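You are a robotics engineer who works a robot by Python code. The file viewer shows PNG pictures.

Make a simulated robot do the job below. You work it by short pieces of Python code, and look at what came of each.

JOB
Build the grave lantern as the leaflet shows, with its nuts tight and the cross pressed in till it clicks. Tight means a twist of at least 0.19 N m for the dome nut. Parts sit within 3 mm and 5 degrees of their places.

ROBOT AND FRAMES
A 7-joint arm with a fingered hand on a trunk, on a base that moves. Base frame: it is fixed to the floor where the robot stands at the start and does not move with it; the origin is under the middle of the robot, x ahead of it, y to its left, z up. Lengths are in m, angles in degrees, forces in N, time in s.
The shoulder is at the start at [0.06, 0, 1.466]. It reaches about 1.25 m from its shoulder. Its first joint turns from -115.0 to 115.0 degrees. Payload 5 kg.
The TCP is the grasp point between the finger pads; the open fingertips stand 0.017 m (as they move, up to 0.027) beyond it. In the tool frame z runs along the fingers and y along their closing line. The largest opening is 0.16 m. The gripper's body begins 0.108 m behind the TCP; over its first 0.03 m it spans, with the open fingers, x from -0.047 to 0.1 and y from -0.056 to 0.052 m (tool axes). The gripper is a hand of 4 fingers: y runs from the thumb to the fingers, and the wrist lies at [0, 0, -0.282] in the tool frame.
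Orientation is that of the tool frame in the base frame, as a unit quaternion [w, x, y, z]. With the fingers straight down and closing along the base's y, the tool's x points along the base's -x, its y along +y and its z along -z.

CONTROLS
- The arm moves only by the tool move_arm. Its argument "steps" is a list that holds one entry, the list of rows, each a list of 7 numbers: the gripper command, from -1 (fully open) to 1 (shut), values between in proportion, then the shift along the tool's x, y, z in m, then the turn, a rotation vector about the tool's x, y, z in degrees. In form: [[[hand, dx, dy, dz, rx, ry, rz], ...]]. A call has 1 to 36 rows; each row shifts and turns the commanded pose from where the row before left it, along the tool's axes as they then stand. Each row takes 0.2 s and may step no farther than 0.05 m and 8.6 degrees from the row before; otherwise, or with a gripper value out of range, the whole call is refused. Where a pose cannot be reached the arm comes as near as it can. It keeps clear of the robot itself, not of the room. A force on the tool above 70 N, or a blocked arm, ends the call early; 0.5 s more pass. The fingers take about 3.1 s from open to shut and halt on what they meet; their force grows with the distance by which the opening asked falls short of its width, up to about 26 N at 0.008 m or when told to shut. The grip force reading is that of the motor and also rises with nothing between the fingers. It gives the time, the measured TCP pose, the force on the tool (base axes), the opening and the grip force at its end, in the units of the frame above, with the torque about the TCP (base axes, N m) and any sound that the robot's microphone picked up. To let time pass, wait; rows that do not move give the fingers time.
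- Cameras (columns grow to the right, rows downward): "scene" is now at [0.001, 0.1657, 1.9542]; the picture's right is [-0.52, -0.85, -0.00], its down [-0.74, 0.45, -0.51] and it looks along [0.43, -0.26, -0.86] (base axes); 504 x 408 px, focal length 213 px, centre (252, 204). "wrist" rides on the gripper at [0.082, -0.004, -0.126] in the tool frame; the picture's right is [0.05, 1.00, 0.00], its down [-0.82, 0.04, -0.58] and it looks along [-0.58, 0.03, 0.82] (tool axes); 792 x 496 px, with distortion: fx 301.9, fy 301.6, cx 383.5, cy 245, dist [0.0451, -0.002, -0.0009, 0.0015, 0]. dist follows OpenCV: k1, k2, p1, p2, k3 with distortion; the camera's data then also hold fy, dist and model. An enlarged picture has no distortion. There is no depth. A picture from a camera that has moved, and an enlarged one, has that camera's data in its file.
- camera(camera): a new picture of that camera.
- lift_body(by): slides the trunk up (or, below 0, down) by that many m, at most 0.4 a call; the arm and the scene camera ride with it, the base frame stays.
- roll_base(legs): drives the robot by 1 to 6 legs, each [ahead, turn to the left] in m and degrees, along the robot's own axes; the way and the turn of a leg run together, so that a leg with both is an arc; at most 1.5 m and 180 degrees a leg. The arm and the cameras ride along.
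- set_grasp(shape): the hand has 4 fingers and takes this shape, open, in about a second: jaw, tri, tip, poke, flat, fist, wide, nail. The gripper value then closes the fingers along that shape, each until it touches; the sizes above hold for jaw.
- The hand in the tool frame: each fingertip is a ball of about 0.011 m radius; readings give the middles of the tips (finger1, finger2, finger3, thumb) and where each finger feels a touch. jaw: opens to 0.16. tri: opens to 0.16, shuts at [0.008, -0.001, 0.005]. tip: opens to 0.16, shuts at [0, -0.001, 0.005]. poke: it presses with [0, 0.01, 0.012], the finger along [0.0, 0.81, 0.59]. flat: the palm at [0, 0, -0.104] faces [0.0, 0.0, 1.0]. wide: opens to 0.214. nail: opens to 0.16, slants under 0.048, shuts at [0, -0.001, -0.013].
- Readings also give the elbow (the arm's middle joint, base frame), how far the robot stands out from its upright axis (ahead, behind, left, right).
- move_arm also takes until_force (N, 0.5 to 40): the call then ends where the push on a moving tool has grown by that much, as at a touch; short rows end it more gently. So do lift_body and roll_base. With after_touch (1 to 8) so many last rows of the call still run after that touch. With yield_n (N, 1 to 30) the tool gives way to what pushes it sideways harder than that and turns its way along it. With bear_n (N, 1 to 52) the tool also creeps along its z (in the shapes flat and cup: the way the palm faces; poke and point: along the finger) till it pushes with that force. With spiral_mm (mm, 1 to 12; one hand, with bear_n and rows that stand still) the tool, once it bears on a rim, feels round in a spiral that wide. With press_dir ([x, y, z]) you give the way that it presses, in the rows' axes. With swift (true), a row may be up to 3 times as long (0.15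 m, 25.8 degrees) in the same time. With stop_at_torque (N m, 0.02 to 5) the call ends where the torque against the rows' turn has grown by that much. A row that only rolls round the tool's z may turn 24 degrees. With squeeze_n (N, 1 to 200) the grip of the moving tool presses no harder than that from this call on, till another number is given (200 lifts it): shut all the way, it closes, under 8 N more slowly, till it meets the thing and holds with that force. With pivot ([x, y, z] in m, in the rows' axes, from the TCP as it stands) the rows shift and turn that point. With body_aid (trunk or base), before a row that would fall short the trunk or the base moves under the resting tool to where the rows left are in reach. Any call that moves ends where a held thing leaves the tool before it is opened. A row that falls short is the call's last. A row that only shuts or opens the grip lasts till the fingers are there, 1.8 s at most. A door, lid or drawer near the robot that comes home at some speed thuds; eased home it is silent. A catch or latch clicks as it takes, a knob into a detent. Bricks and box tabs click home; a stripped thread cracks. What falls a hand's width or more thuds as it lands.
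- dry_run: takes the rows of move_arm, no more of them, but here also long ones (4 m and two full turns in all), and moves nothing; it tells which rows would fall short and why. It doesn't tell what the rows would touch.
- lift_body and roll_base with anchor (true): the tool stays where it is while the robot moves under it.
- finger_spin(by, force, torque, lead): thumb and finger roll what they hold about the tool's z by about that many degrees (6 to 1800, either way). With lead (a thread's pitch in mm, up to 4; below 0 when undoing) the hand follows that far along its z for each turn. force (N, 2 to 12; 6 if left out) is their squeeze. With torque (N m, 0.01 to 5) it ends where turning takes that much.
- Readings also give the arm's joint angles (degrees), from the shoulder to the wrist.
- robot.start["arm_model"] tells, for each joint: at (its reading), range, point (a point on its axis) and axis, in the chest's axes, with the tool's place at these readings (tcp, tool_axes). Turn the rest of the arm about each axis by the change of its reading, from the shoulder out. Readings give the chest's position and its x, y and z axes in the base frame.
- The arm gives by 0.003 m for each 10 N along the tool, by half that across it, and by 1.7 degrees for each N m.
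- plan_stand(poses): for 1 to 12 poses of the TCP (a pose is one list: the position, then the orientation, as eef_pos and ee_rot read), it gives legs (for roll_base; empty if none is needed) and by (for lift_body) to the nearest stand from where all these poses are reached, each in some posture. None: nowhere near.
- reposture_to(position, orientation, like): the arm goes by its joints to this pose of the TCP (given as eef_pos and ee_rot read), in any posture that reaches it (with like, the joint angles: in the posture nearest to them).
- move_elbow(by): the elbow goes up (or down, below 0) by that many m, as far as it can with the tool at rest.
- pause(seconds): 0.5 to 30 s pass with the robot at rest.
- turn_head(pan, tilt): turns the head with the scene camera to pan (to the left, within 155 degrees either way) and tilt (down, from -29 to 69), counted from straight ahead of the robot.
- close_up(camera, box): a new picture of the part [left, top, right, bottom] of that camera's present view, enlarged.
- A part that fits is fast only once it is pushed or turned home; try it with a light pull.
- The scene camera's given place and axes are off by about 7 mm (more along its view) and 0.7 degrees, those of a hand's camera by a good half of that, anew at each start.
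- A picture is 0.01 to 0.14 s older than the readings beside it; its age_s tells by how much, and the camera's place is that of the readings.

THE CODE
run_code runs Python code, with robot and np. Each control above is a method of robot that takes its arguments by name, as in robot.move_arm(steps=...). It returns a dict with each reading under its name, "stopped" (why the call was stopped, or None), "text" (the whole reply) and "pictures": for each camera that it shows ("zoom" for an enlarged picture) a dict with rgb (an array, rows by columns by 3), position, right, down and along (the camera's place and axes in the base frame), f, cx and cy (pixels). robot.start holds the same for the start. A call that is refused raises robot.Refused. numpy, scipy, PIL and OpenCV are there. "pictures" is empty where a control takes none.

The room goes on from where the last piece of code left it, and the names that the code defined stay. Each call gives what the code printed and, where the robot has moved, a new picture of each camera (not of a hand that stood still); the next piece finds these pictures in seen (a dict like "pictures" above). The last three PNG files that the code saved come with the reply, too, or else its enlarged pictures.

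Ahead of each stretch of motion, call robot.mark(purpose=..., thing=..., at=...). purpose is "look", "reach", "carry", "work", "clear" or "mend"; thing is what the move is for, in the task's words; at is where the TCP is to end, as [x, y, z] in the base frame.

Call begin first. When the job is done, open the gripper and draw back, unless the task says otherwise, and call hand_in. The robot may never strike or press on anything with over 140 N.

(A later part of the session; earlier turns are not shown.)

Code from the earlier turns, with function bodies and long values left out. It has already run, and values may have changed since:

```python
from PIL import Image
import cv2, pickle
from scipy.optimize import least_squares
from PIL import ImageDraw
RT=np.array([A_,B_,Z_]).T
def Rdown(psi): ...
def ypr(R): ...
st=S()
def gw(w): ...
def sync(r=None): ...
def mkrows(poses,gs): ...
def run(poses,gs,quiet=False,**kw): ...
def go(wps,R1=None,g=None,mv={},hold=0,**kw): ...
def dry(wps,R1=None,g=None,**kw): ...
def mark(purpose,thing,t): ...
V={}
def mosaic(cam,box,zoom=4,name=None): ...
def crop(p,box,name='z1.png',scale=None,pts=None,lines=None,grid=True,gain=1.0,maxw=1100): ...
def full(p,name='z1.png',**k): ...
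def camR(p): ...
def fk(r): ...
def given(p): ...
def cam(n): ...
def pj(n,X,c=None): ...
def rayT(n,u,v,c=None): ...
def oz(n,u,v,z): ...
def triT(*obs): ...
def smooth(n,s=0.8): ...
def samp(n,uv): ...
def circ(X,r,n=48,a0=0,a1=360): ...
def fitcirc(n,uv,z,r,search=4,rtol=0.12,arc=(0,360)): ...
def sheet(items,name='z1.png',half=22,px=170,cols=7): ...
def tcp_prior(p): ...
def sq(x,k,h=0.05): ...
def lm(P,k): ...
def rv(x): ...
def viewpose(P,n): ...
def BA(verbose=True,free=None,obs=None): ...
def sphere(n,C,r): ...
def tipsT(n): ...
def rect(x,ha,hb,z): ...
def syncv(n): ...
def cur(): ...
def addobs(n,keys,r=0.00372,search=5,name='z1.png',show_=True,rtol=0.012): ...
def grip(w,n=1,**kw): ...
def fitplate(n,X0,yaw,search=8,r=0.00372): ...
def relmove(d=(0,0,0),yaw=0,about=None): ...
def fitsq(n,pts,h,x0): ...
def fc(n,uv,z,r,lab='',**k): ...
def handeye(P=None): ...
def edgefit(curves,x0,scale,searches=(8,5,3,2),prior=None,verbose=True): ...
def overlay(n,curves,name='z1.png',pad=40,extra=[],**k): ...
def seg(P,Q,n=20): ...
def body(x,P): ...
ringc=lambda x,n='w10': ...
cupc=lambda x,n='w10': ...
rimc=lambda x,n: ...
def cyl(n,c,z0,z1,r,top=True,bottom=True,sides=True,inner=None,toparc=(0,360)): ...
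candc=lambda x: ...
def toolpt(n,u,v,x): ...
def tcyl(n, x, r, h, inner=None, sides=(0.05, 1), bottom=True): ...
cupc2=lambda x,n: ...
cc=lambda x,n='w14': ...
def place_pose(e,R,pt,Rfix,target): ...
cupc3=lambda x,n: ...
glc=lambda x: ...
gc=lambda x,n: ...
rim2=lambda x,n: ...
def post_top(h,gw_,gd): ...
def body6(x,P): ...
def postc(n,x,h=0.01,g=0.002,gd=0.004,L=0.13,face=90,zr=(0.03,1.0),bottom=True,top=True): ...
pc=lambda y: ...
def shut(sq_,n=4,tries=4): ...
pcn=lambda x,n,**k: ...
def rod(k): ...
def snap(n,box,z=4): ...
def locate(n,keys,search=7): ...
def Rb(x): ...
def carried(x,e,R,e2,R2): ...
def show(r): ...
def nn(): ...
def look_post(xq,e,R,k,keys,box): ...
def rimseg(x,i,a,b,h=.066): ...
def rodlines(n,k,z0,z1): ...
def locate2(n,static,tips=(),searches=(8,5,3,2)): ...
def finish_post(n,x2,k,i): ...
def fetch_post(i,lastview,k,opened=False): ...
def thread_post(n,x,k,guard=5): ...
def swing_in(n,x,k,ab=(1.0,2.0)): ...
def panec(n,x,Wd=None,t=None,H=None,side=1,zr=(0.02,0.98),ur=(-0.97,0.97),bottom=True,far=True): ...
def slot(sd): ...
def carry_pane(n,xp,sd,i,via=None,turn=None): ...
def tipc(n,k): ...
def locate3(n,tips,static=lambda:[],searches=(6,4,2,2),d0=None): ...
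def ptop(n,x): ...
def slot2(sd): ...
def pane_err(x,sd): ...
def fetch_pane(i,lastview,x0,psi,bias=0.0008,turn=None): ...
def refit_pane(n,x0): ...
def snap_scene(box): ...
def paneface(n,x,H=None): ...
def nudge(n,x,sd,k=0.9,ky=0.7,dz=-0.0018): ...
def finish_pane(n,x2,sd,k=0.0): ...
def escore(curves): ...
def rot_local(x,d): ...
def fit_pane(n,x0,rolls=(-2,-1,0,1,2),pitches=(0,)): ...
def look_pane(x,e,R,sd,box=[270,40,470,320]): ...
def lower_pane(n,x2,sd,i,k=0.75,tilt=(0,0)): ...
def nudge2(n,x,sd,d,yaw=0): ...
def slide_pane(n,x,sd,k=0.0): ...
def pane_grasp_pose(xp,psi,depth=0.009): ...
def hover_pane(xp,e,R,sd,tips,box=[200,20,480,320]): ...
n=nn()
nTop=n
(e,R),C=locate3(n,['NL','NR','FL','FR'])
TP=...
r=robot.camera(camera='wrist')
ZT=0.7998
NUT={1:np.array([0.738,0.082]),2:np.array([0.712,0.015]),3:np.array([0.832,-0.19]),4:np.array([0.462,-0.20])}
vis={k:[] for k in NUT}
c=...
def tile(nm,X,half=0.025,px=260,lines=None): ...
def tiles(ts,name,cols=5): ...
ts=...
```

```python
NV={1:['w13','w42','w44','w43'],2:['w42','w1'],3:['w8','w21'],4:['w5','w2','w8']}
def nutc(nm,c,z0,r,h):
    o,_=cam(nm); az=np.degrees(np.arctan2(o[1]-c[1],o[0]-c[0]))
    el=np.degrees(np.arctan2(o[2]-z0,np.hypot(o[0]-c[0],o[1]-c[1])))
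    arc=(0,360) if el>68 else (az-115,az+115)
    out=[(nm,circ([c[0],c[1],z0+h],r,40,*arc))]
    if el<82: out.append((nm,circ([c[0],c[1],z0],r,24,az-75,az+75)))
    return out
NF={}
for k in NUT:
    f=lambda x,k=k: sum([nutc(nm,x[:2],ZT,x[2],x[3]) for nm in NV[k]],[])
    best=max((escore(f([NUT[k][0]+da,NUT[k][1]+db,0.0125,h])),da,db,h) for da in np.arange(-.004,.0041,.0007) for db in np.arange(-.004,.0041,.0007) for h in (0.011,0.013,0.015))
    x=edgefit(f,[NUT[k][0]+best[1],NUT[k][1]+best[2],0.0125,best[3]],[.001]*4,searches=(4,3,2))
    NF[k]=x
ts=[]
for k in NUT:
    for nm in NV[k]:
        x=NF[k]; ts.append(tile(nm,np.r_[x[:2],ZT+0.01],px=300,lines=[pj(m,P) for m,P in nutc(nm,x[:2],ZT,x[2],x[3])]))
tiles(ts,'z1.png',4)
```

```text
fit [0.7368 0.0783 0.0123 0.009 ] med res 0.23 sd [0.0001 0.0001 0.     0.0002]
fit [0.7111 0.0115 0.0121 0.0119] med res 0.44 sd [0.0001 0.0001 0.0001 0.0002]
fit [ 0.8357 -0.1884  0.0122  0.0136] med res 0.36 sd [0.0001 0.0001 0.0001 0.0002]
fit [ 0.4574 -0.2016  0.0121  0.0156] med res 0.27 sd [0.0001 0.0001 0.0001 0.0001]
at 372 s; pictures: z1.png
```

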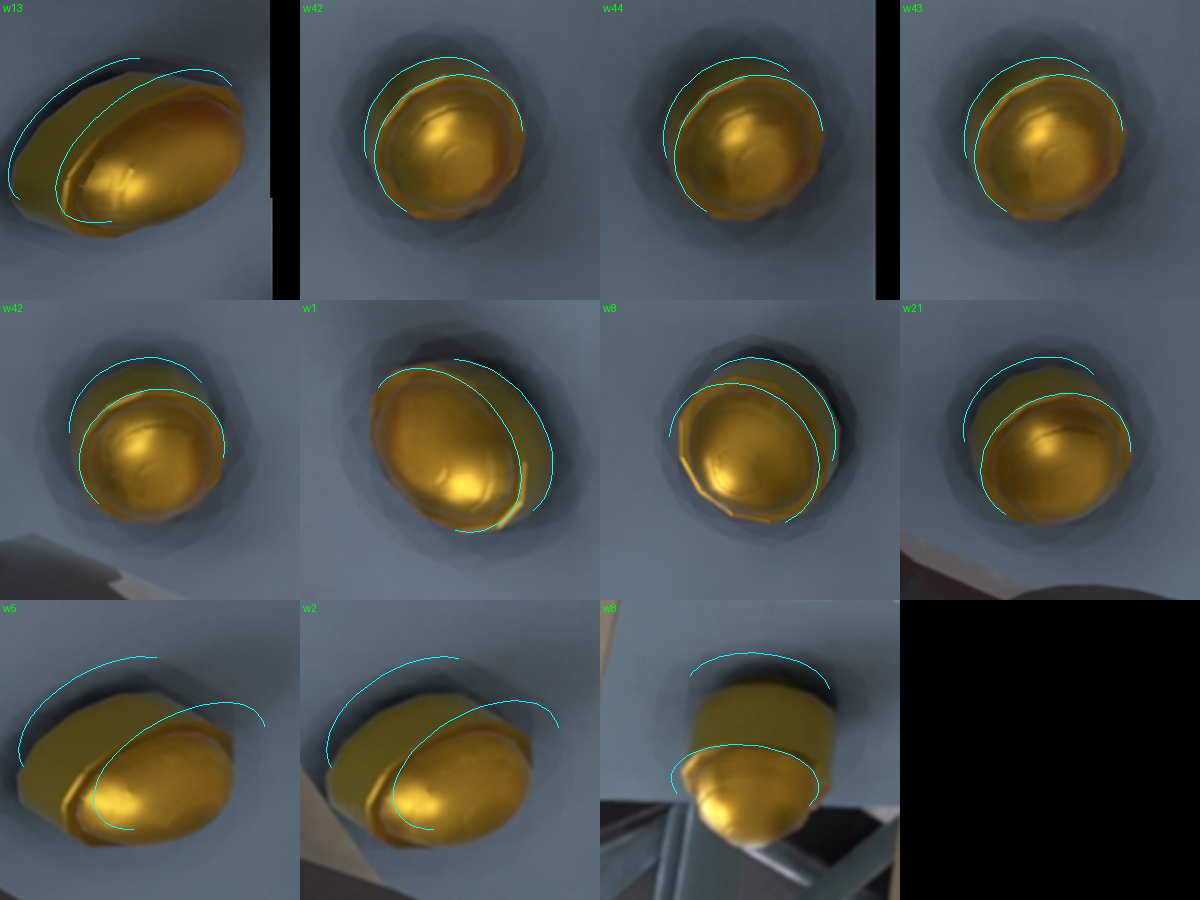

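```python
from scipy.spatial import ConvexHull
from scipy.ndimage import map_coordinates, gaussian_filter
def nutpts(r,h,rd,H,ph=0):
    P=[circ([0,0,0],r,13,ph,ph+360)[:-1],circ([0,0,h],r,13,ph,ph+360)[:-1]]
    for t in np.radians(np.linspace(0,89,8)): P.append(circ([0,0,H-rd+rd*np.sin(t)],rd*np.cos(t),25)[:-1])
    return np.concatenate(P)
def outline(nm,c3,rad=0.02,nang=72,thr=None):
    p=V[nm]; o,Rc=cam(nm); q=(np.array(c3)-o)@Rc; uv=pj(nm,c3)[0]; s=p['f']/q[2]
    im=np.asarray(p['rgb'],np.float32); ch=(im[...,0]-im[...,2])/(im[...,0]+im[...,2]+20)
    out=[]; rr=np.arange(0.004*s,rad*s*1.5,0.25)
    for t in np.linspace(0,2*np.pi,nang,endpoint=False):
        d=np.array([np.cos(t),np.sin(t)]); P=uv+rr[:,None]*d
        v=map_coordinates(ch,[P[:,1],P[:,0]],order=1,mode='nearest')
        j=np.where(v<0.12)[0]
        if len(j)==0: continue
        j=j[0]; k=int(0.0015*s/0.25)
        if j<k+1 or j+k>=len(v): continue
        lo=v[j+k]; hi=v[j-k]; mid=(lo+hi)/2
        if lo>-0.04: continue
        w=np.where(v[j-k:j+k+1]<mid)[0]
        if len(w): out.append(P[j-k+w[0]])
    return np.array(out)
def hulld(uv,pts):
    H=ConvexHull(uv); return (pts@H.equations[:,:2].T+H.equations[:,2]).max(1), uv[np.r_[H.vertices,H.vertices[0]]]
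NUT={1:np.array([0.7372,0.0785]),2:np.array([0.7115,0.0115]),3:np.array([0.836,-0.189]),4:np.array([0.461,-0.2016])}
OL={(k,nm):outline(nm,np.r_[NUT[k],ZT+0.011]) for k in NUT for nm in NV[k]}
keys=list(OL)
def res(x):
    r,h,rd,H=x[:4]; out=[]
    for i,(k,nm) in enumerate(keys):
        c=x[4+2*i:6+2*i]; ph=x[4+2*len(keys)+k-1]*1000
        out.append(hulld(pj(nm,nutpts(r,h,rd,H,ph)+np.r_[c,ZT]),OL[(k,nm)])[0])
    return np.concatenate(out)
x0=np.r_[0.0123,0.012,0.0105,0.022,np.concatenate([NUT[k] for k,nm in keys]),[0.005]*4]
rs=least_squares(res,x0,x_scale=1e-3,diff_step=None,loss='cauchy',f_scale=1.0); x=rs.x
print(x[:4],np.median(np.abs(rs.fun)),x[-4:]*1000)
ts=[]
for i,(k,nm) in enumerate(keys):
    c=x[4+2*i:6+2*i]; print(k,nm,c)
    ts.append(tile(nm,np.r_[c,ZT+0.01],px=300,lines=[hulld(pj(nm,nutpts(*x[:4],x[4+2*len(keys)+k-1]*1000)+np.r_[c,ZT]),OL[(k,nm)])[1],pj(nm,circ(np.r_[c,ZT+x[1]],x[0]))]))
tiles(ts,'z1.png',4); NS=x[:4].copy()
```

```text
[0.0123 0.0105 0.0099 0.0194] 0.4197249298781003 [13.6878 15.0541  6.4027 17.7287]
1 w13 [0.7346 0.0766]
1 w42 [0.7367 0.0785]
1 w44 [0.7364 0.0784]
1 w43 [0.7367 0.0785]
2 w42 [0.7115 0.0101]
2 w1 [0.7116 0.0116]
3 w8 [ 0.8353 -0.1887]
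3 w21 [ 0.8371 -0.1903]
4 w5 [ 0.4508 -0.2054]
4 w2 [ 0.4508 -0.2052]
4 w8 [ 0.448  -0.2021]
at 372 s; pictures: z1.png
```

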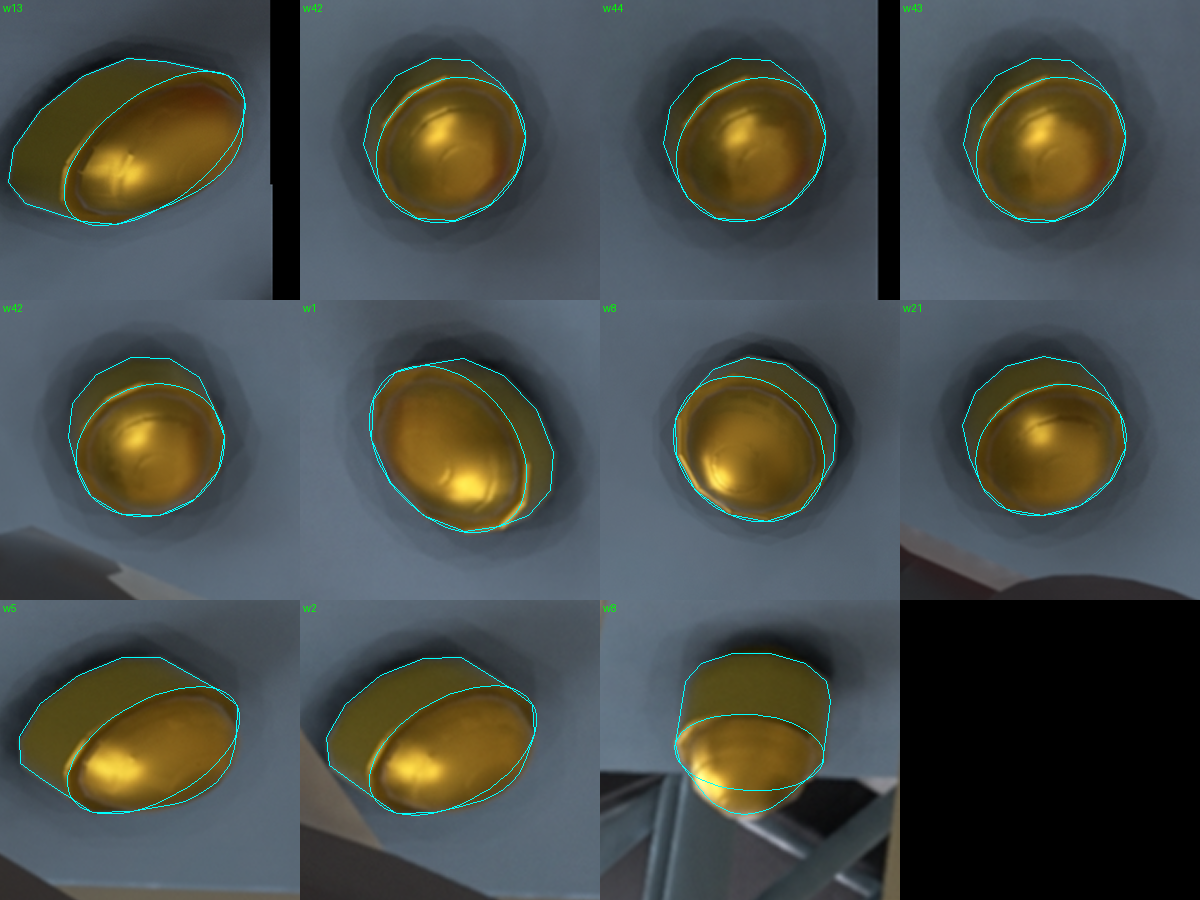

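```python
NUT={1:np.array([0.7366,0.0785]),2:np.array([0.7115,0.0108]),3:np.array([0.836,-0.1893]),4:np.array([0.4505,-0.2042])}
c=NUT[4]
for psi in (270,240):
    dry([[0.49,-0.05,1.025],[c[0],c[1],0.94],[c[0],c[1],0.82]],Rdown(psi),gw(0.038),turn=1,blend=0.08)
print(robot.start['arm_model'])
```

```text
16 every row is in reach
fingertips at the last pose, as now bent (base frame): [[0.123, -0.413, 0.813], [0.142, -0.39, 0.813], [0.162, -0.367, 0.813], [0.276, -0.504, 0.815]]
16 every row is in reach
fingertips at the last pose, as now bent (base frame): [[0.151, -0.375, 0.814], [0.179, -0.365, 0.814], [0.207, -0.355, 0.813], [0.238, -0.531, 0.815]]
{'at': [94.75, 38.46, -5.94, 139.37, 57.93, 4.36, 112.73], 'range': [[-112.0, 112.0], [-18.0, 155.0], [-147.0, 147.0], [2.0, 147.0], [-164.0, 164.0], [-115.0, 115.0], [-172.0, 172.0]], 'point': [[0.06, 0.0002, -0.0999], [0.06, 0.0002, 0.0001], [0.0523, -0.0926, 0.1173], [0.0271, -0.3423, 0.3643], [0.0098, -0.3893, 0.219], [-0.0122, -0.3986, -0.0934], [-0.0122, -0.3986, -0.1634]], 'axis': [[0.0, -0.0001, -1.0], [0.9966, -0.0828, 0.0], [-0.0515, -0.6198, 0.7831], [0.9845, -0.1632, -0.0644], [-0.0701, -0.0296, -0.9971], [0.3865, -0.9223, 0.0002], [0.0001, -0.0002, -1.0]], 'slides': [False, False, False, False, False, False, False], 'tcp': [-0.0122, -0.3986, -0.3752], 'tool_axes': [[-1.0, -0.0001, -0.0001], [-0.0001, 1.0, -0.0002], [0.0001, -0.0002, -1.0]]}
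at 372 s; pictures: scene, wrist
```

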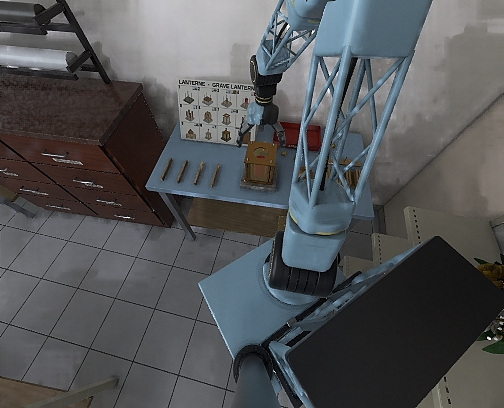

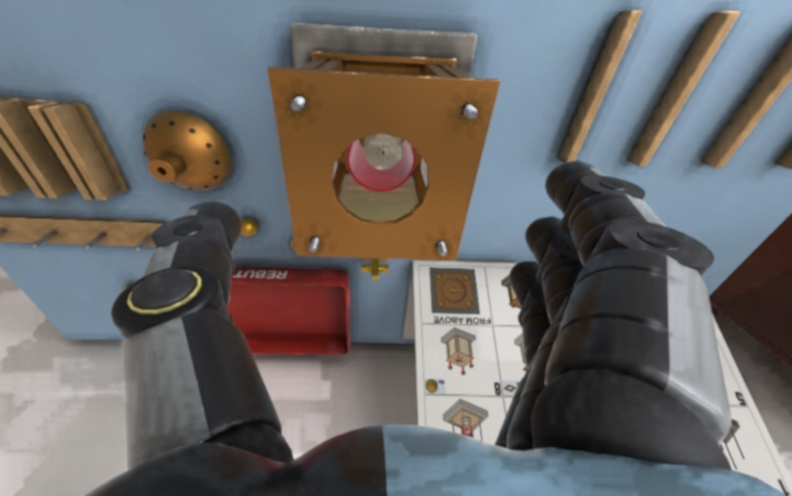

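```python
c=NUT[4]
mark('reach','dome nut',[c[0],c[1],ZT+0.0195])
r=robot.set_grasp(shape='tip'); st.last=r; st.g=-1.0
r=go([[0.49,-0.05,1.025],[c[0],c[1],0.94],[c[0],c[1],0.856]],Rdown(270),gw(0.038),turn=1,blend=0.08,gspan=(0,0.7),rspan=(0,0.85))
print(r['fingertips'],r['joint angles'])
def fitnut(nm,c0,z0=ZT,freez=False,name='z1.png'):
    # silhouette fit of one nut that stands on z0
    c=np.array(c0[:2],float)
    for it in range(3):
        P=outline(nm,np.r_[c,z0+0.011])
        best=None
        for ph in (0,10,20):
            f=lambda x: np.r_[hulld(pj(nm,nutpts(*NS,x[2]*1000)+np.r_[x[:2],z0+x[3]]),P)[0],x[3]*(300 if freez else 1e5)]
            rs=least_squares(f,np.r_[c,ph/1000,0],x_scale=1e-3,loss='cauchy',f_scale=1.0)
            if best is None or rs.cost<best.cost: best=rs
        c=best.x[:2]
    x=best.x; print('nut',x[:2],'dz',round(x[3]*1000,2),'phase',round(x[2]*1000%30,1),'n',len(P),'res',np.median(np.abs(best.fun)).round(2))
    if name: tile(nm,np.r_[c,z0+0.01],half=0.05,px=700,lines=[hulld(pj(nm,nutpts(*NS,x[2]*1000)+np.r_[c,z0+x[3]]),P)[1],pj(nm,circ(np.r_[c,z0+x[3]+NS[1]],NS[0]))]).save(name)
    return np.r_[c,z0+x[3]],x[2]*1000%30
n=nn(); e,R=snap(n,[270,60,500,320]); print(n,e,ypr(RT@R))
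c4,ph=fitnut(n,c)
full(V[n],'z2.png')
```

```text
t 376.9 [ 0.448  -0.2072  0.8536] yaw -89.95 [-0.21  0.1 ] d [-2.5 -3.  -2.4] F [-0.1 -0.2  0.6] M [0.   0.01 0.01] w 0.0386 gf 0.1 
[[0.0302, 0.1249, -0.014], [-0.0006, 0.0303, 0.0065], [-0.0307, 0.1223, -0.0128], [-0.0005, -0.0322, 0.0037]] [101.2, 37.1, 34.0, 131.7, -52.0, 25.6, -163.4]
w92 [ 0.4485 -0.2057  0.8548] (np.float64(-89.95), array([-0.28, -0.01]))
nut [ 0.4524 -0.2021] dz 0.0 phase 20.2 n 71 res 1.21
z2.png origin (0, 0) scale 0.8712
at 377 s; pictures: scene, wrist, z1.png, z2.png
```

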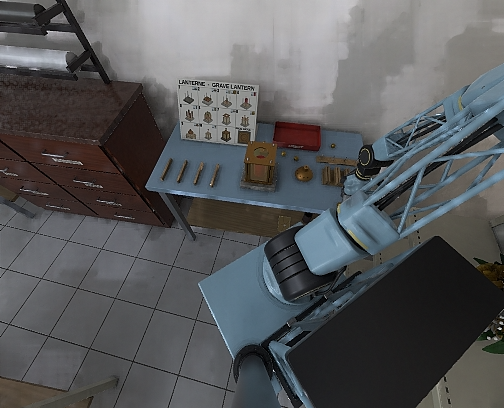

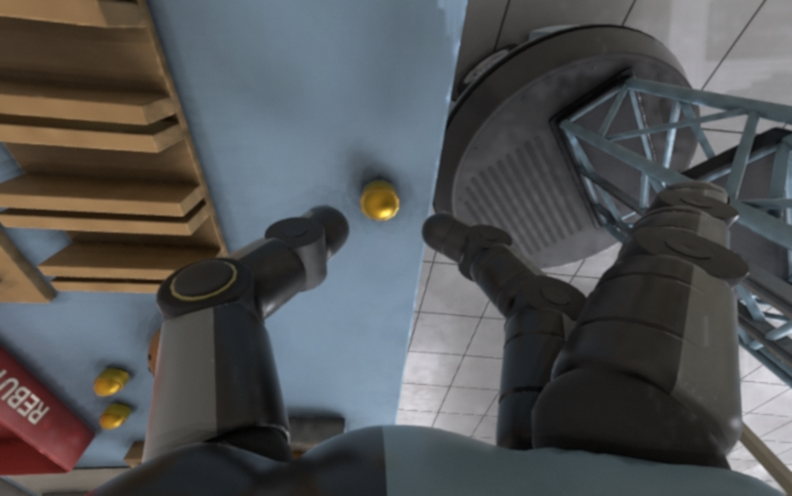

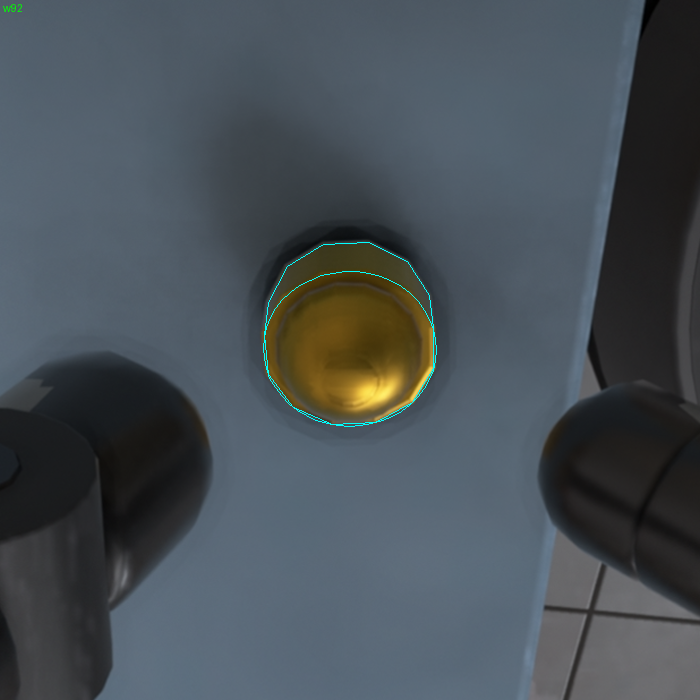

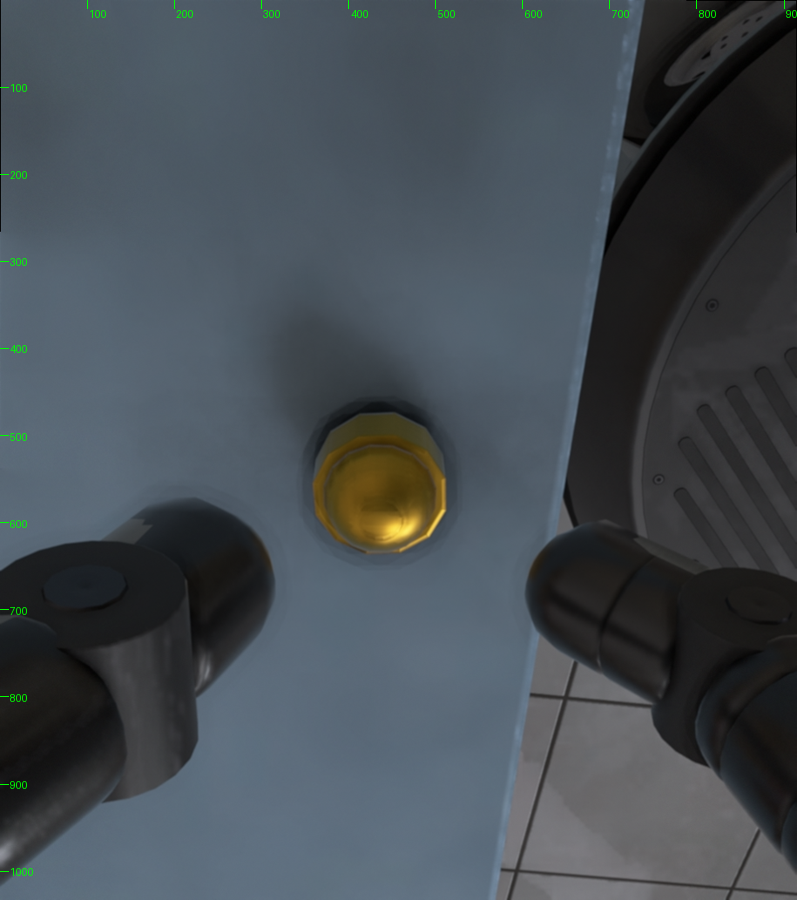

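```python
P=outline(n,np.r_[c4[:2],ZT+0.011])
rs=least_squares(lambda x: hulld(pj(n,nutpts(x[3],x[4],0.0099,0.019,x[2]*1000)+np.r_[x[:2],ZT]),P)[0],np.r_[c4[:2],0.0,0.012,0.0105],x_scale=1e-3,loss='cauchy'); print(rs.x,np.median(np.abs(rs.fun)))
c4=np.r_[rs.x[:2],ZT]
syncv(n)
Rg=RT.T@Rdown(270)
tgt=np.r_[c4[:2],ZT+0.0185]-Rg@np.array([-0.0005,0.0,0])
r=go([tgt+[0,0,0.012]],Rdown(270),v=0.015,nmin=3)
r=go([tgt],Rdown(270),v=0.004,ease=False,mv=dict(until_force=3))
n=nn(); e,R=snap(n,[290,150,490,300]); print(n,e,ypr(RT@R))
cc,ph=fitnut(n,c4); print(R.T@(cc-e))
```

```text
[ 0.4525 -0.2018 -0.01    0.0127  0.0097] 0.27569884865680194
t 377.9 [ 0.4526 -0.2031  0.8314] yaw -89.95 [0.25 0.26] d [ 0.1 -0.8  1.1] F [-0.1 -0.8  0.1] M [-0.01  0.02  0.02] w 0.0386 gf 0.0 
t 379.1 [ 0.4541 -0.2022  0.8177] yaw -89.95 [0.25 0.26] d [ 1.6  0.1 -0.6] F [-0.2 -0.3  0.5] M [-0.    0.05 -0.01] w 0.0386 gf 0.1 
w93 [ 0.4541 -0.2019  0.8183] (np.float64(-89.92), array([0.2 , 0.18]))
nut [ 0.453  -0.2023] dz 0.0 phase 19.4 n 72 res 1.79
[0.0005 0.0011 0.0185]
at 379 s; pictures: scene, wrist, z1.png
```

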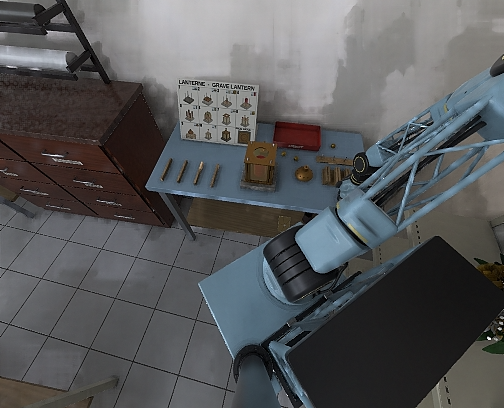

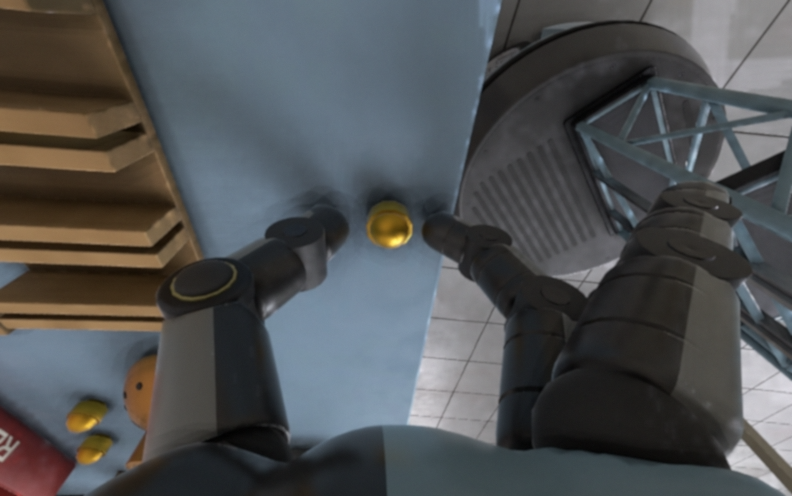

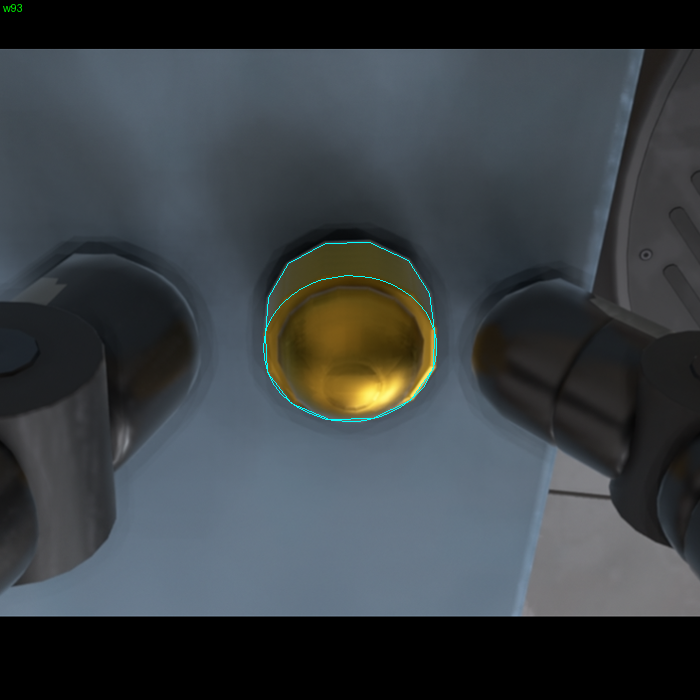

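```python
NS=np.array([0.0127,0.0098,0.0099,0.019])
r=go([cur()+[0,0,-0.0015]],v=0.00075,ease=False,mv=dict(until_force=1.5))
r=shut(8)
print(r.get('touch'))
n=nn(); e,R=snap(n,[290,150,490,300]); print(n,e,ypr(RT@R))
cc,ph=fitnut(n,c4); print(R.T@(cc-e))
```

```text
t 380.3 [ 0.4514 -0.2025  0.8189] yaw -89.95 [0.3  0.11] d [-1.1 -0.2  2.1] F [ 0.2 -0.2  0.2] M [-0.01  0.04  0.02] w 0.0387 gf 0.1 STOP stopped in row 3: the force on the tool changed by as much as was aske
t 381.8 [ 0.4515 -0.2026  0.8186] yaw -89.8 [0.3  0.11] d [ 0.1 -0.1 -0.3] F [0.2 0.3 0. ] M [ 0.02 -0.04 -0.01] w 0.0215 gf 7.7 
[[0.0301, 0.1162, -0.0072], [-0.0001, 0.0198, 0.006], [-0.0304, 0.1145, -0.0062], [0.0001, -0.0225, 0.0043]]
[None, [-0.0015, 0.012, 0.0057], None, [0.0023, -0.0141, 0.0059]]
w94 [ 0.4524 -0.2021  0.8187] (np.float64(-89.89), array([0.24, 0.11]))
nut [ 0.4534 -0.201 ] dz -0.0 phase 16.4 n 55 res 1.33
[-0.001  -0.0009  0.0189]
at 382 s; pictures: scene, wrist, z1.png
```

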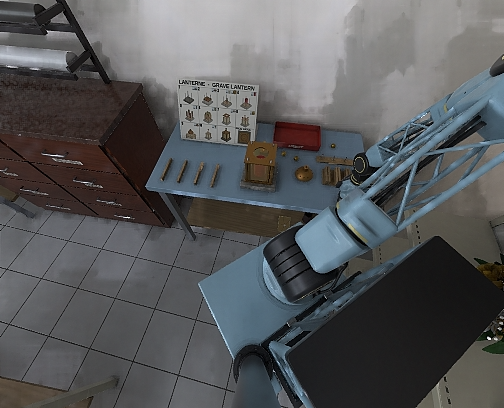

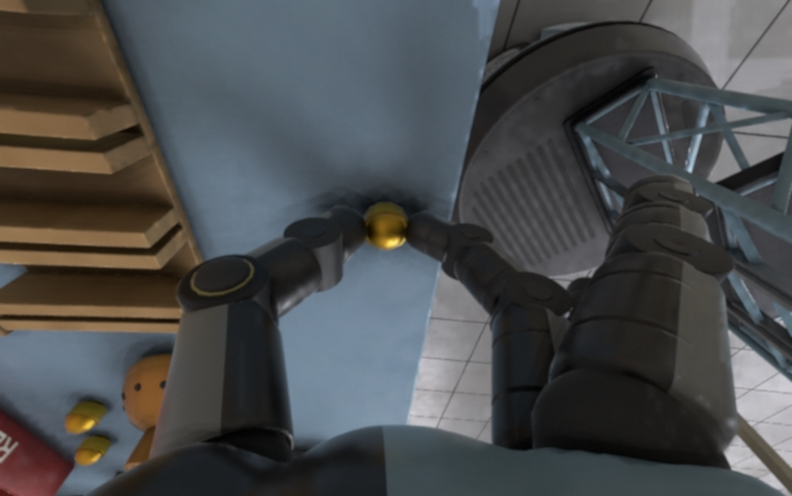

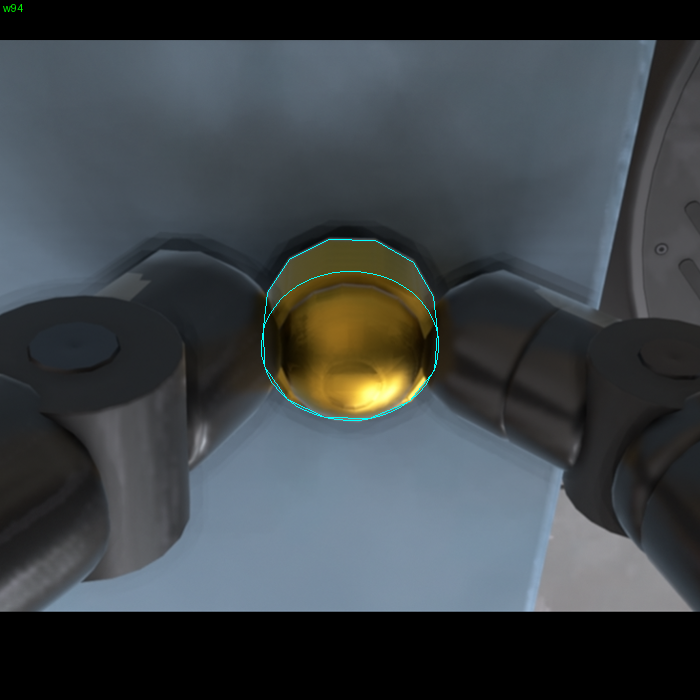

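```python
hN=R.T@(cc-e); nG=n
syncv(n)
Rg=RT.T@Rdown(270)
T=rod('NL'); tgt=T+[0,0,0.008]-Rg@hN
mark('carry','dome nut',tgt-[0,0,0.008])
p0=cur()
r=go([p0+[0,0,0.016]],v=0.008,ease=False,mv=dict(quiet=True))
r=go([p0+[0,0,0.08],[0.475,-0.05,1.025],tgt+[0,0,0.018],tgt],Rdown(270),blend=[0.04,0.08,0.02])
print(r['fingertips'],r['touch'])
n=nn(); e,R=snap(n,[150,20,500,300]); print(n,e,ypr(RT@R))
L=[pj(n,circ(rod(k),0.003)) for k in ('NL','NR','FL','FR')]
full(V[n],'z1.png',lines=L)
print(TP)
```

```text
t 386.5 [0.5187 0.239  1.0062] yaw -90.16 [-0.2  -0.16] d [ 1.8  1.  -1.2] F [ 0.2 -0.5  0. ] M [ 0.04  0.   -0.03] w 0.0193 gf 8.3 
[[0.0304, 0.1023, 0.0026], [-0.0001, 0.0198, 0.006], [-0.0303, 0.0961, 0.0034], [-0.0001, -0.0218, 0.003]] [None, [-0.0012, 0.0117, 0.006], None, [0.0016, -0.0121, 0.0045]]
w95 [0.5192 0.2386 1.0063] (np.float64(-90.13), array([-0.25, -0.1 ]))
z1.png origin (0, 0) scale 0.7942
[ 0.5676  0.1882  0.9675 -0.4726  0.0337]
at 387 s; pictures: scene, wrist, z1.png
```

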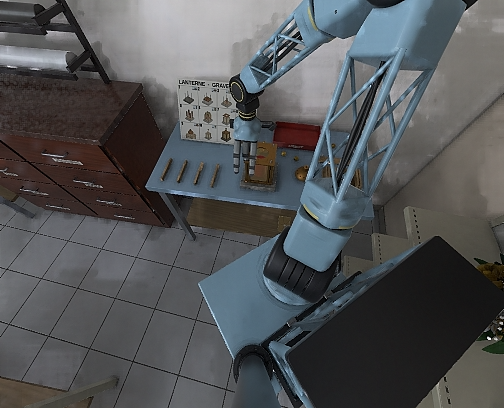

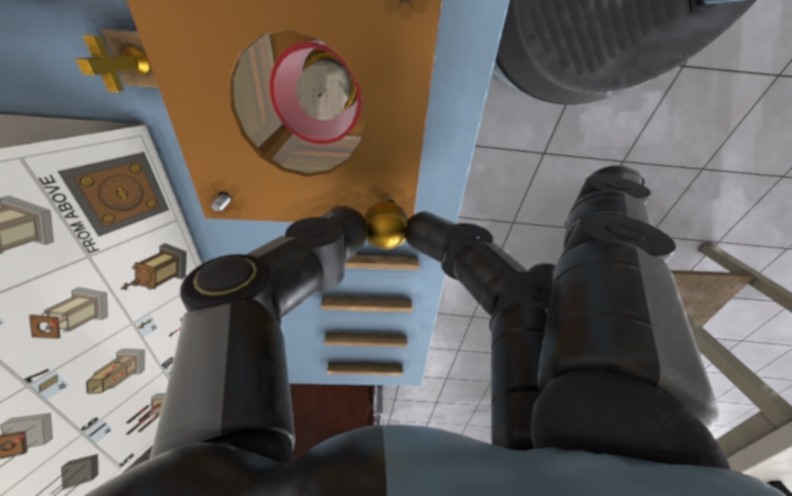

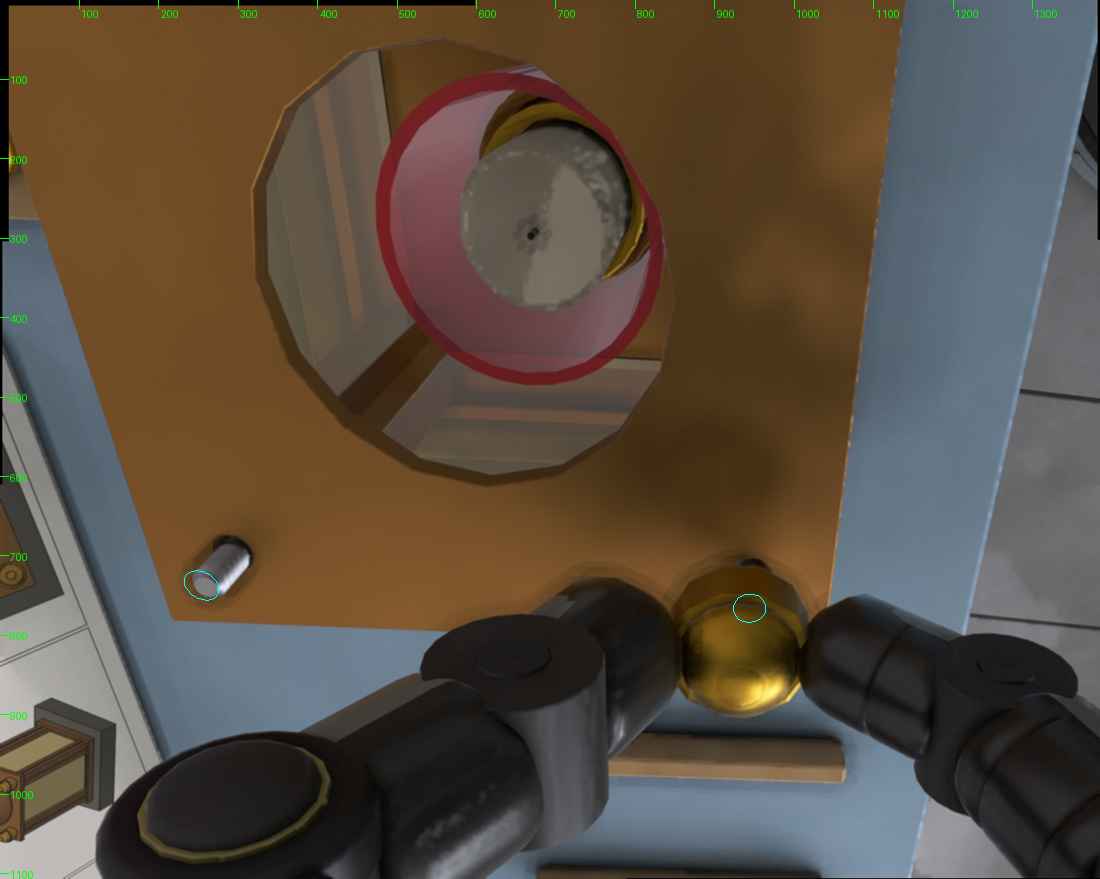

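```python
def tpedges(nm,parts):
    # parts: list of (corner_i, corner_j, f0, f1); corners: 0 FL,1 FR,2 NR,3 NL
    C=rect(TP,0.066,0.066,TP[2]); return [(nm,seg(C[i]+f0*(C[j]-C[i]),C[i]+f1*(C[j]-C[i]),24)) for i,j,f0,f1 in parts]
n=nn(); e,R=snap(n,[130,0,500,280],5)
(e,R),C=locate3(n,['FL'],static=lambda: tpedges(n,[(0,1,0.02,0.6),(0,3,0.02,0.36),(3,2,0.12,0.7)]))
print(e,ypr(RT@R))
overlay(n,C+[(n,circ(np.r_[rod('NL')[:2],TP[2]],0.0037))],'z1.png')
a=tile(nG,V[nG]['_tcp'][0]+V[nG]['_tcp'][1]@(hN-[0,0,0.01]),half=0.022,px=600)
b=tile(n,e+R@(hN-[0,0,0.01]),half=0.022,px=600)
tiles([a,b],'z2.png')
```

```text
loc [ 0.8611  0.0154 -0.2736 -0.0289 -0.014  -0.0989]
[0.5201 0.2386 1.006 ] (np.float64(-90.23), array([-0.24, -0.13]))
z1.png origin (95, 251) scale 0.7639
at 387 s; pictures: z1.png, z2.png
```

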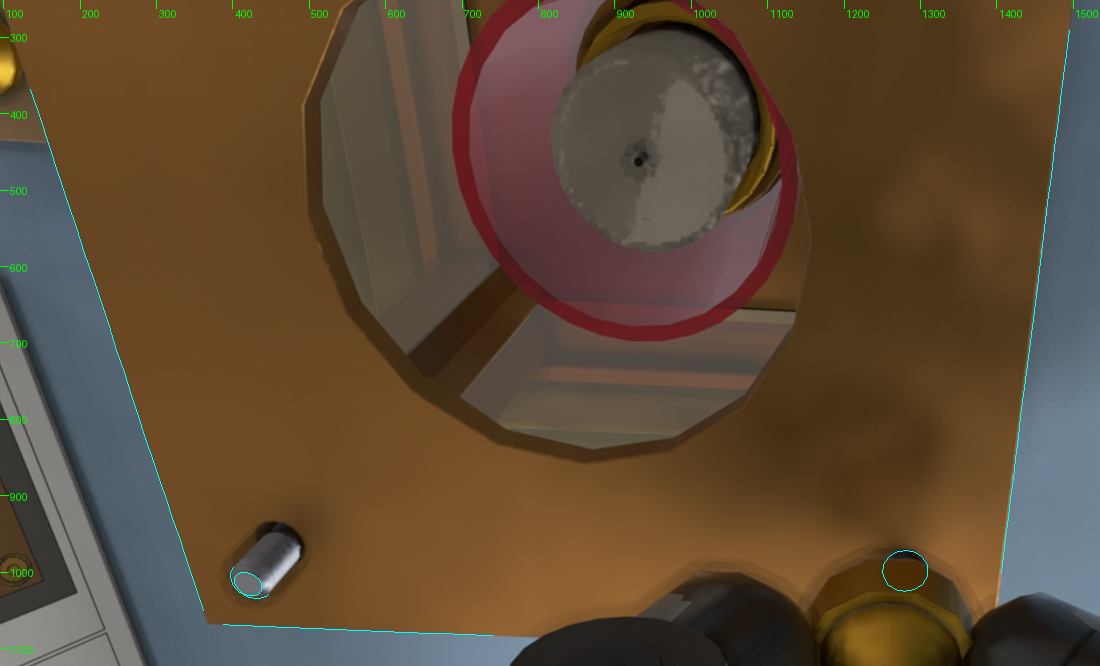

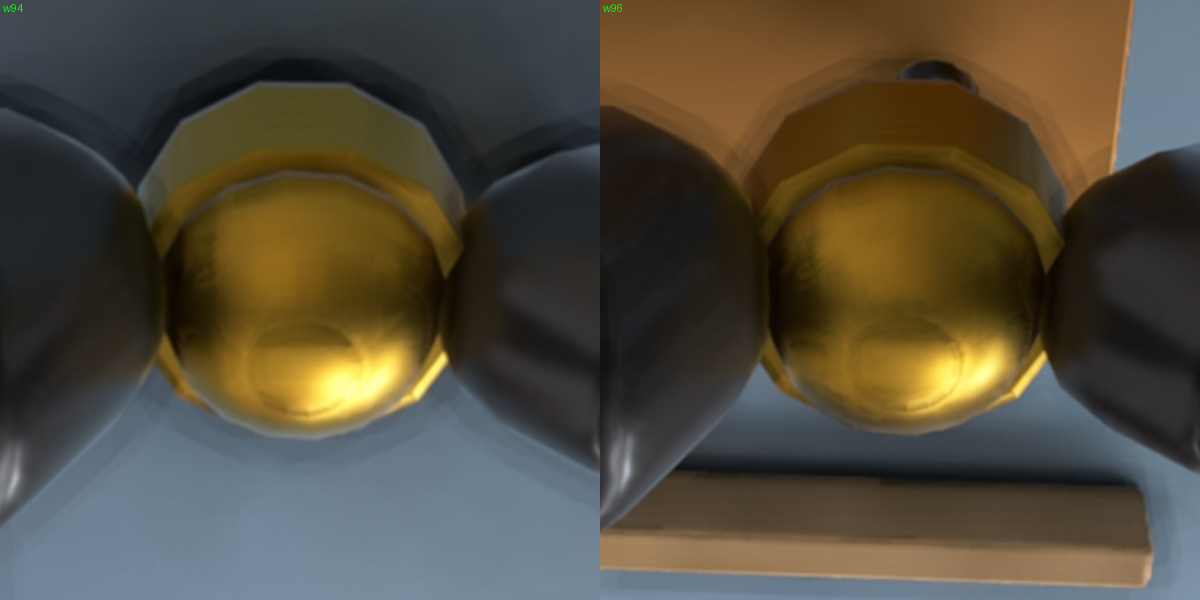

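```python
def polyarc(r,z,ph,a0,a1,n=40,N=12):
    t=np.linspace(a0,a1,n); s=360/N; d=((t-ph)%s)-s/2; rr=r*np.cos(np.radians(s/2))/np.cos(np.radians(d))
    return np.stack([rr*np.cos(np.radians(t)),rr*np.sin(np.radians(t)),0*t+z],1)
NM=dict(r=0.0127,h=0.0098,rd=0.0103,rt=0.004,H=0.0195)
def nutcur(nm,x,M=None,held=True,top=True):
    M=M or NM; o,_=cam(nm); az=np.degrees(np.arctan2(o[1]-x[1],o[0]-x[0])); w=55 if held else 75
    P=[polyarc(M['r'],0,x[5],az-62,az+62),polyarc(M['r'],M['h'],x[5],az-w-10,az+w+10),circ([0,0,M['h']],M['rd'],30,az-w,az+w),
       polyarc(M['r'],M['h'],x[5],az+118,az+140,8),polyarc(M['r'],M['h'],x[5],az-140,az-118,8)]
    if top: P.append(circ([0,0,M['H']],M['rt'],30))
    return [(nm,body(x,p)) for p in P]
# shape from the two views on the table
def f(x):
    M=dict(r=x[6],h=x[7],rd=x[8],rt=x[9],H=x[10])
    return nutcur('w93',[x[0],x[1],ZT,0,0,x[2]],M,held=False)+nutcur('w92',[x[3],x[4],ZT,0,0,x[5]],M,held=False,top=False)
x=edgefit(f,[0.453,-0.2023,19.5,0.4525,-0.2018,20,0.0127,0.0098,0.0103,0.004,0.0195],[.001,.001,1,.001,.001,1]+[.001]*5,searches=(4,3,2))
NM=dict(r=x[6],h=x[7],rd=x[8],rt=x[9],H=x[10]); print(NM)
C0=f(x)
def heldnut(nm,c0,ph,free_z=0.0004,held=True,tilt=3):
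    x0=np.r_[c0,0,0,ph]
    best=max((escore(nutcur(nm,x0+[da,db,0,0,0,dp],held=held)),da,db,dp) for da in np.arange(-.0016,.00161,.0004) for db in np.arange(-.0016,.00161,.0004) for dp in (-10,-5,0,5,10,15))
    x0=x0+[best[1],best[2],0,0,0,best[3]]
    return edgefit(lambda x: nutcur(nm,x,held=held),x0,[.001]*3+[1]*3,searches=(3,2,2),prior=[.002,.002,free_z/3,tilt/3,tilt/3,10])
eG,RG=V[nG]['_tcp']
xg=heldnut(nG,eG+RG@hN,16); print(RG.T@(xg[:3]-eG))
xn=heldnut(n,e+R@hN,16); print(R.T@(xn[:3]-e))
tiles([tile(m,c_+[0,0,0.01],half=0.02,px=420,lines=[pj(k,P) for k,P in CC if k==m]) for m,c_,CC in [('w93',np.r_[x[:2],ZT],C0),(nG,xg[:3],nutcur(nG,xg)),(n,xn[:3],nutcur(n,xn))]],'z1.png')
print('to rod',rod('NL')-xn[:3])
```

```text
fit [ 0.4529 -0.2024 20.3608  0.4525 -0.2022 20.055   0.0126  0.0101  0.0105  0.0043  0.0199] med res 0.19 sd [0.     0.     0.5064 0.     0.     0.5682 0.     0.0001 0.     0.     0.0001]
{'r': np.float64(0.012643433039365288), 'h': np.float64(0.010105859495089973), 'rd': np.float64(0.010502110458617589), 'rt': np.float64(0.00426098420864448), 'H': np.float64(0.019853763545391985)}
fit [ 0.4534 -0.202   0.801   0.2893 -0.2433 17.0073] med res 0.18 sd [0.     0.0001 0.0002 0.1792 0.2011 0.5147]
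[ 0.     -0.0009  0.0177]
fit [ 0.5206  0.239   0.9873  0.5039  0.7511 16.0075] med res 0.20 sd [0.     0.0001 0.0002 0.1596 0.1829 0.443 ]
[-0.0004 -0.0006  0.0187]
to rod [-0.0029  0.     -0.0069]
at 387 s; pictures: z1.png
```

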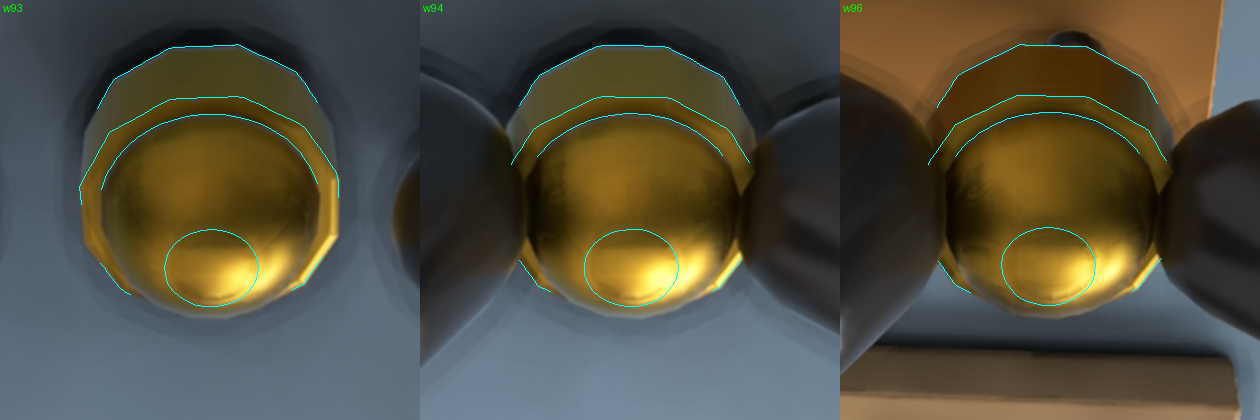

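```python
hN=R.T@(xn[:3]-e); syncv(n)
T=rod('NL'); d=T-xn[:3]
r=go([cur()+[d[0],d[1],d[2]+0.0025]],v=0.003,ease=False)
def lookNL():
    global n,e,R,xn
    n=nn(); e,R=snap(n,[130,0,500,280],5)
    (e,R),C=locate3(n,['FL'],static=lambda: tpedges(n,[(0,1,0.02,0.55),(0,3,0.02,0.33),(3,2,0.15,0.65)]))
    xn=heldnut(n,e+R@hN,xn[5]); print('tcp',e,ypr(RT@R),'in hand',R.T@(xn[:3]-e),'to rod',rod('NL')-xn[:3])
    overlay(n,C+nutcur(n,xn),'z1.png')
lookNL()
```

```text
t 387.4 [0.5163 0.2375 1.0019] yaw -90.06 [-0.1   0.05] d [-0.9 -1.2  0.2] F [-0.5  0.4 -1. ] M [ 0.01 -0.02  0.02] w 0.0193 gf 7.8 
loc [ 0.3407  0.5938 -0.2056 -0.0097 -0.0197 -0.0702]
fit [ 0.5177  0.2392  0.9834  0.6828  0.5665 15.9689] med res 0.18 sd [0.     0.0001 0.0001 0.1583 0.1801 0.4155]
tcp [0.5171 0.2388 1.0021] (np.float64(-90.12), array([-0.1, -0. ])) in hand [-0.0004 -0.0006  0.0187] to rod [ 0.     -0.0002 -0.003 ]
z1.png origin (67, 331) scale 0.7666
at 387 s; pictures: scene, wrist, z1.png
```

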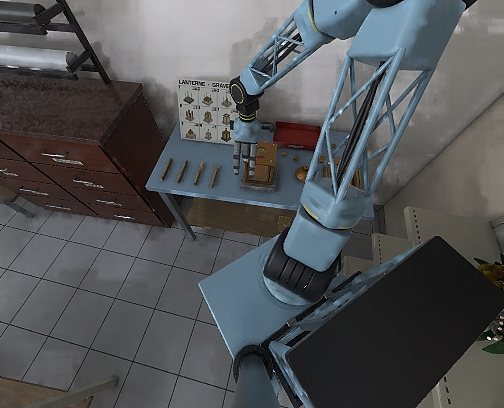

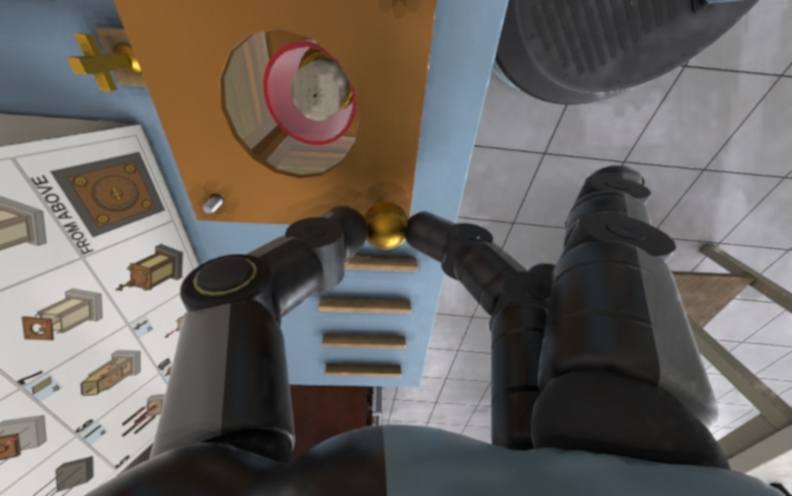

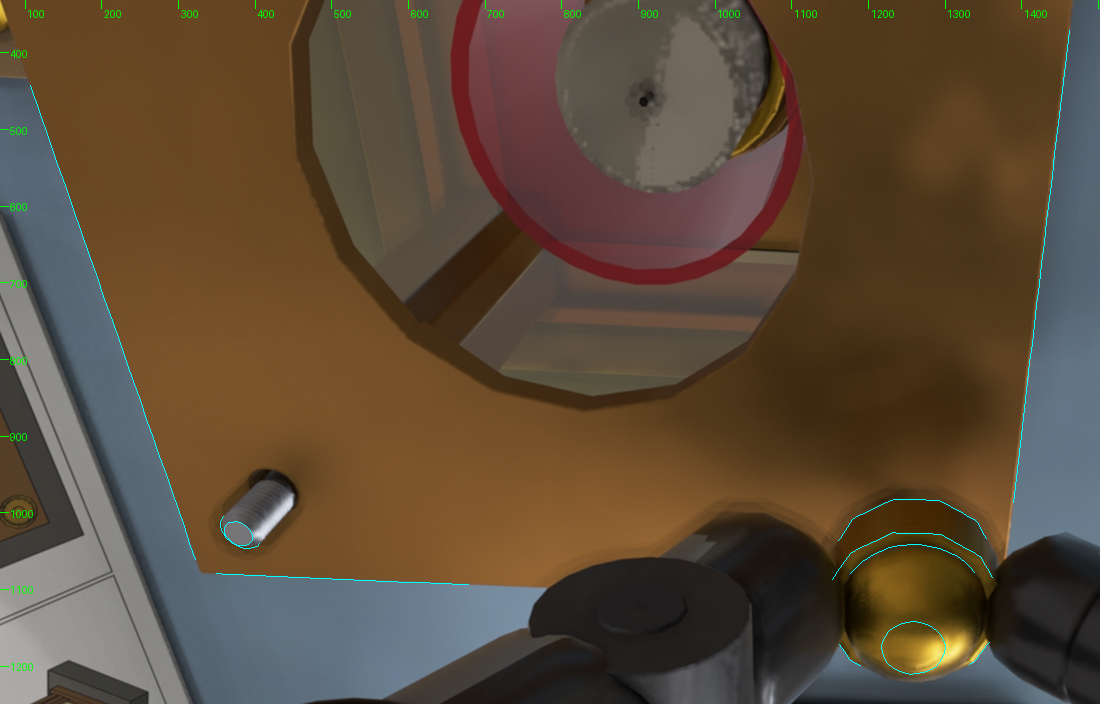

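```python
syncv(n)
r=go([cur()+[0,0,-0.015]],v=0.0015,ease=False,mv=dict(until_force=2.5))
print(r['fingertips'],r['touch'])
lookNL()
```

```text
t 389.5 [0.5168 0.2388 0.9919] yaw -90.06 [-0.1   0.05] d [-0.3 -0.   4.8] F [ 1.5  0.5 -1.6] M [-0.   -0.03  0.  ] w 0.0187 gf 8.1 STOP stopped in row 8: the force on the tool changed by as much as was aske
[[0.0304, 0.1023, 0.0026], [-0.0001, 0.0198, 0.006], [-0.0306, 0.0948, 0.0044], [-0.0001, -0.0218, 0.003]] [None, [-0.0013, 0.0121, 0.0056], None, [0.0007, -0.0123, 0.0046]]
loc [ 0.0717  0.4811  0.6104 -0.0035 -0.0103 -0.0604]
fit [ 0.5177  0.2399  0.9743 -0.1101  0.0814 14.5479] med res 0.15 sd [0.     0.0001 0.0002 0.1534 0.1886 0.4233]
tcp [0.5171 0.2396 0.9931] (np.float64(-90.13), array([-0.17, -0.04])) in hand [-0.0003 -0.0007  0.0188] to rod [-0.     -0.0009  0.0062]
z1.png origin (3, 334) scale 0.7275
at 390 s; pictures: scene, wrist, z1.png
```

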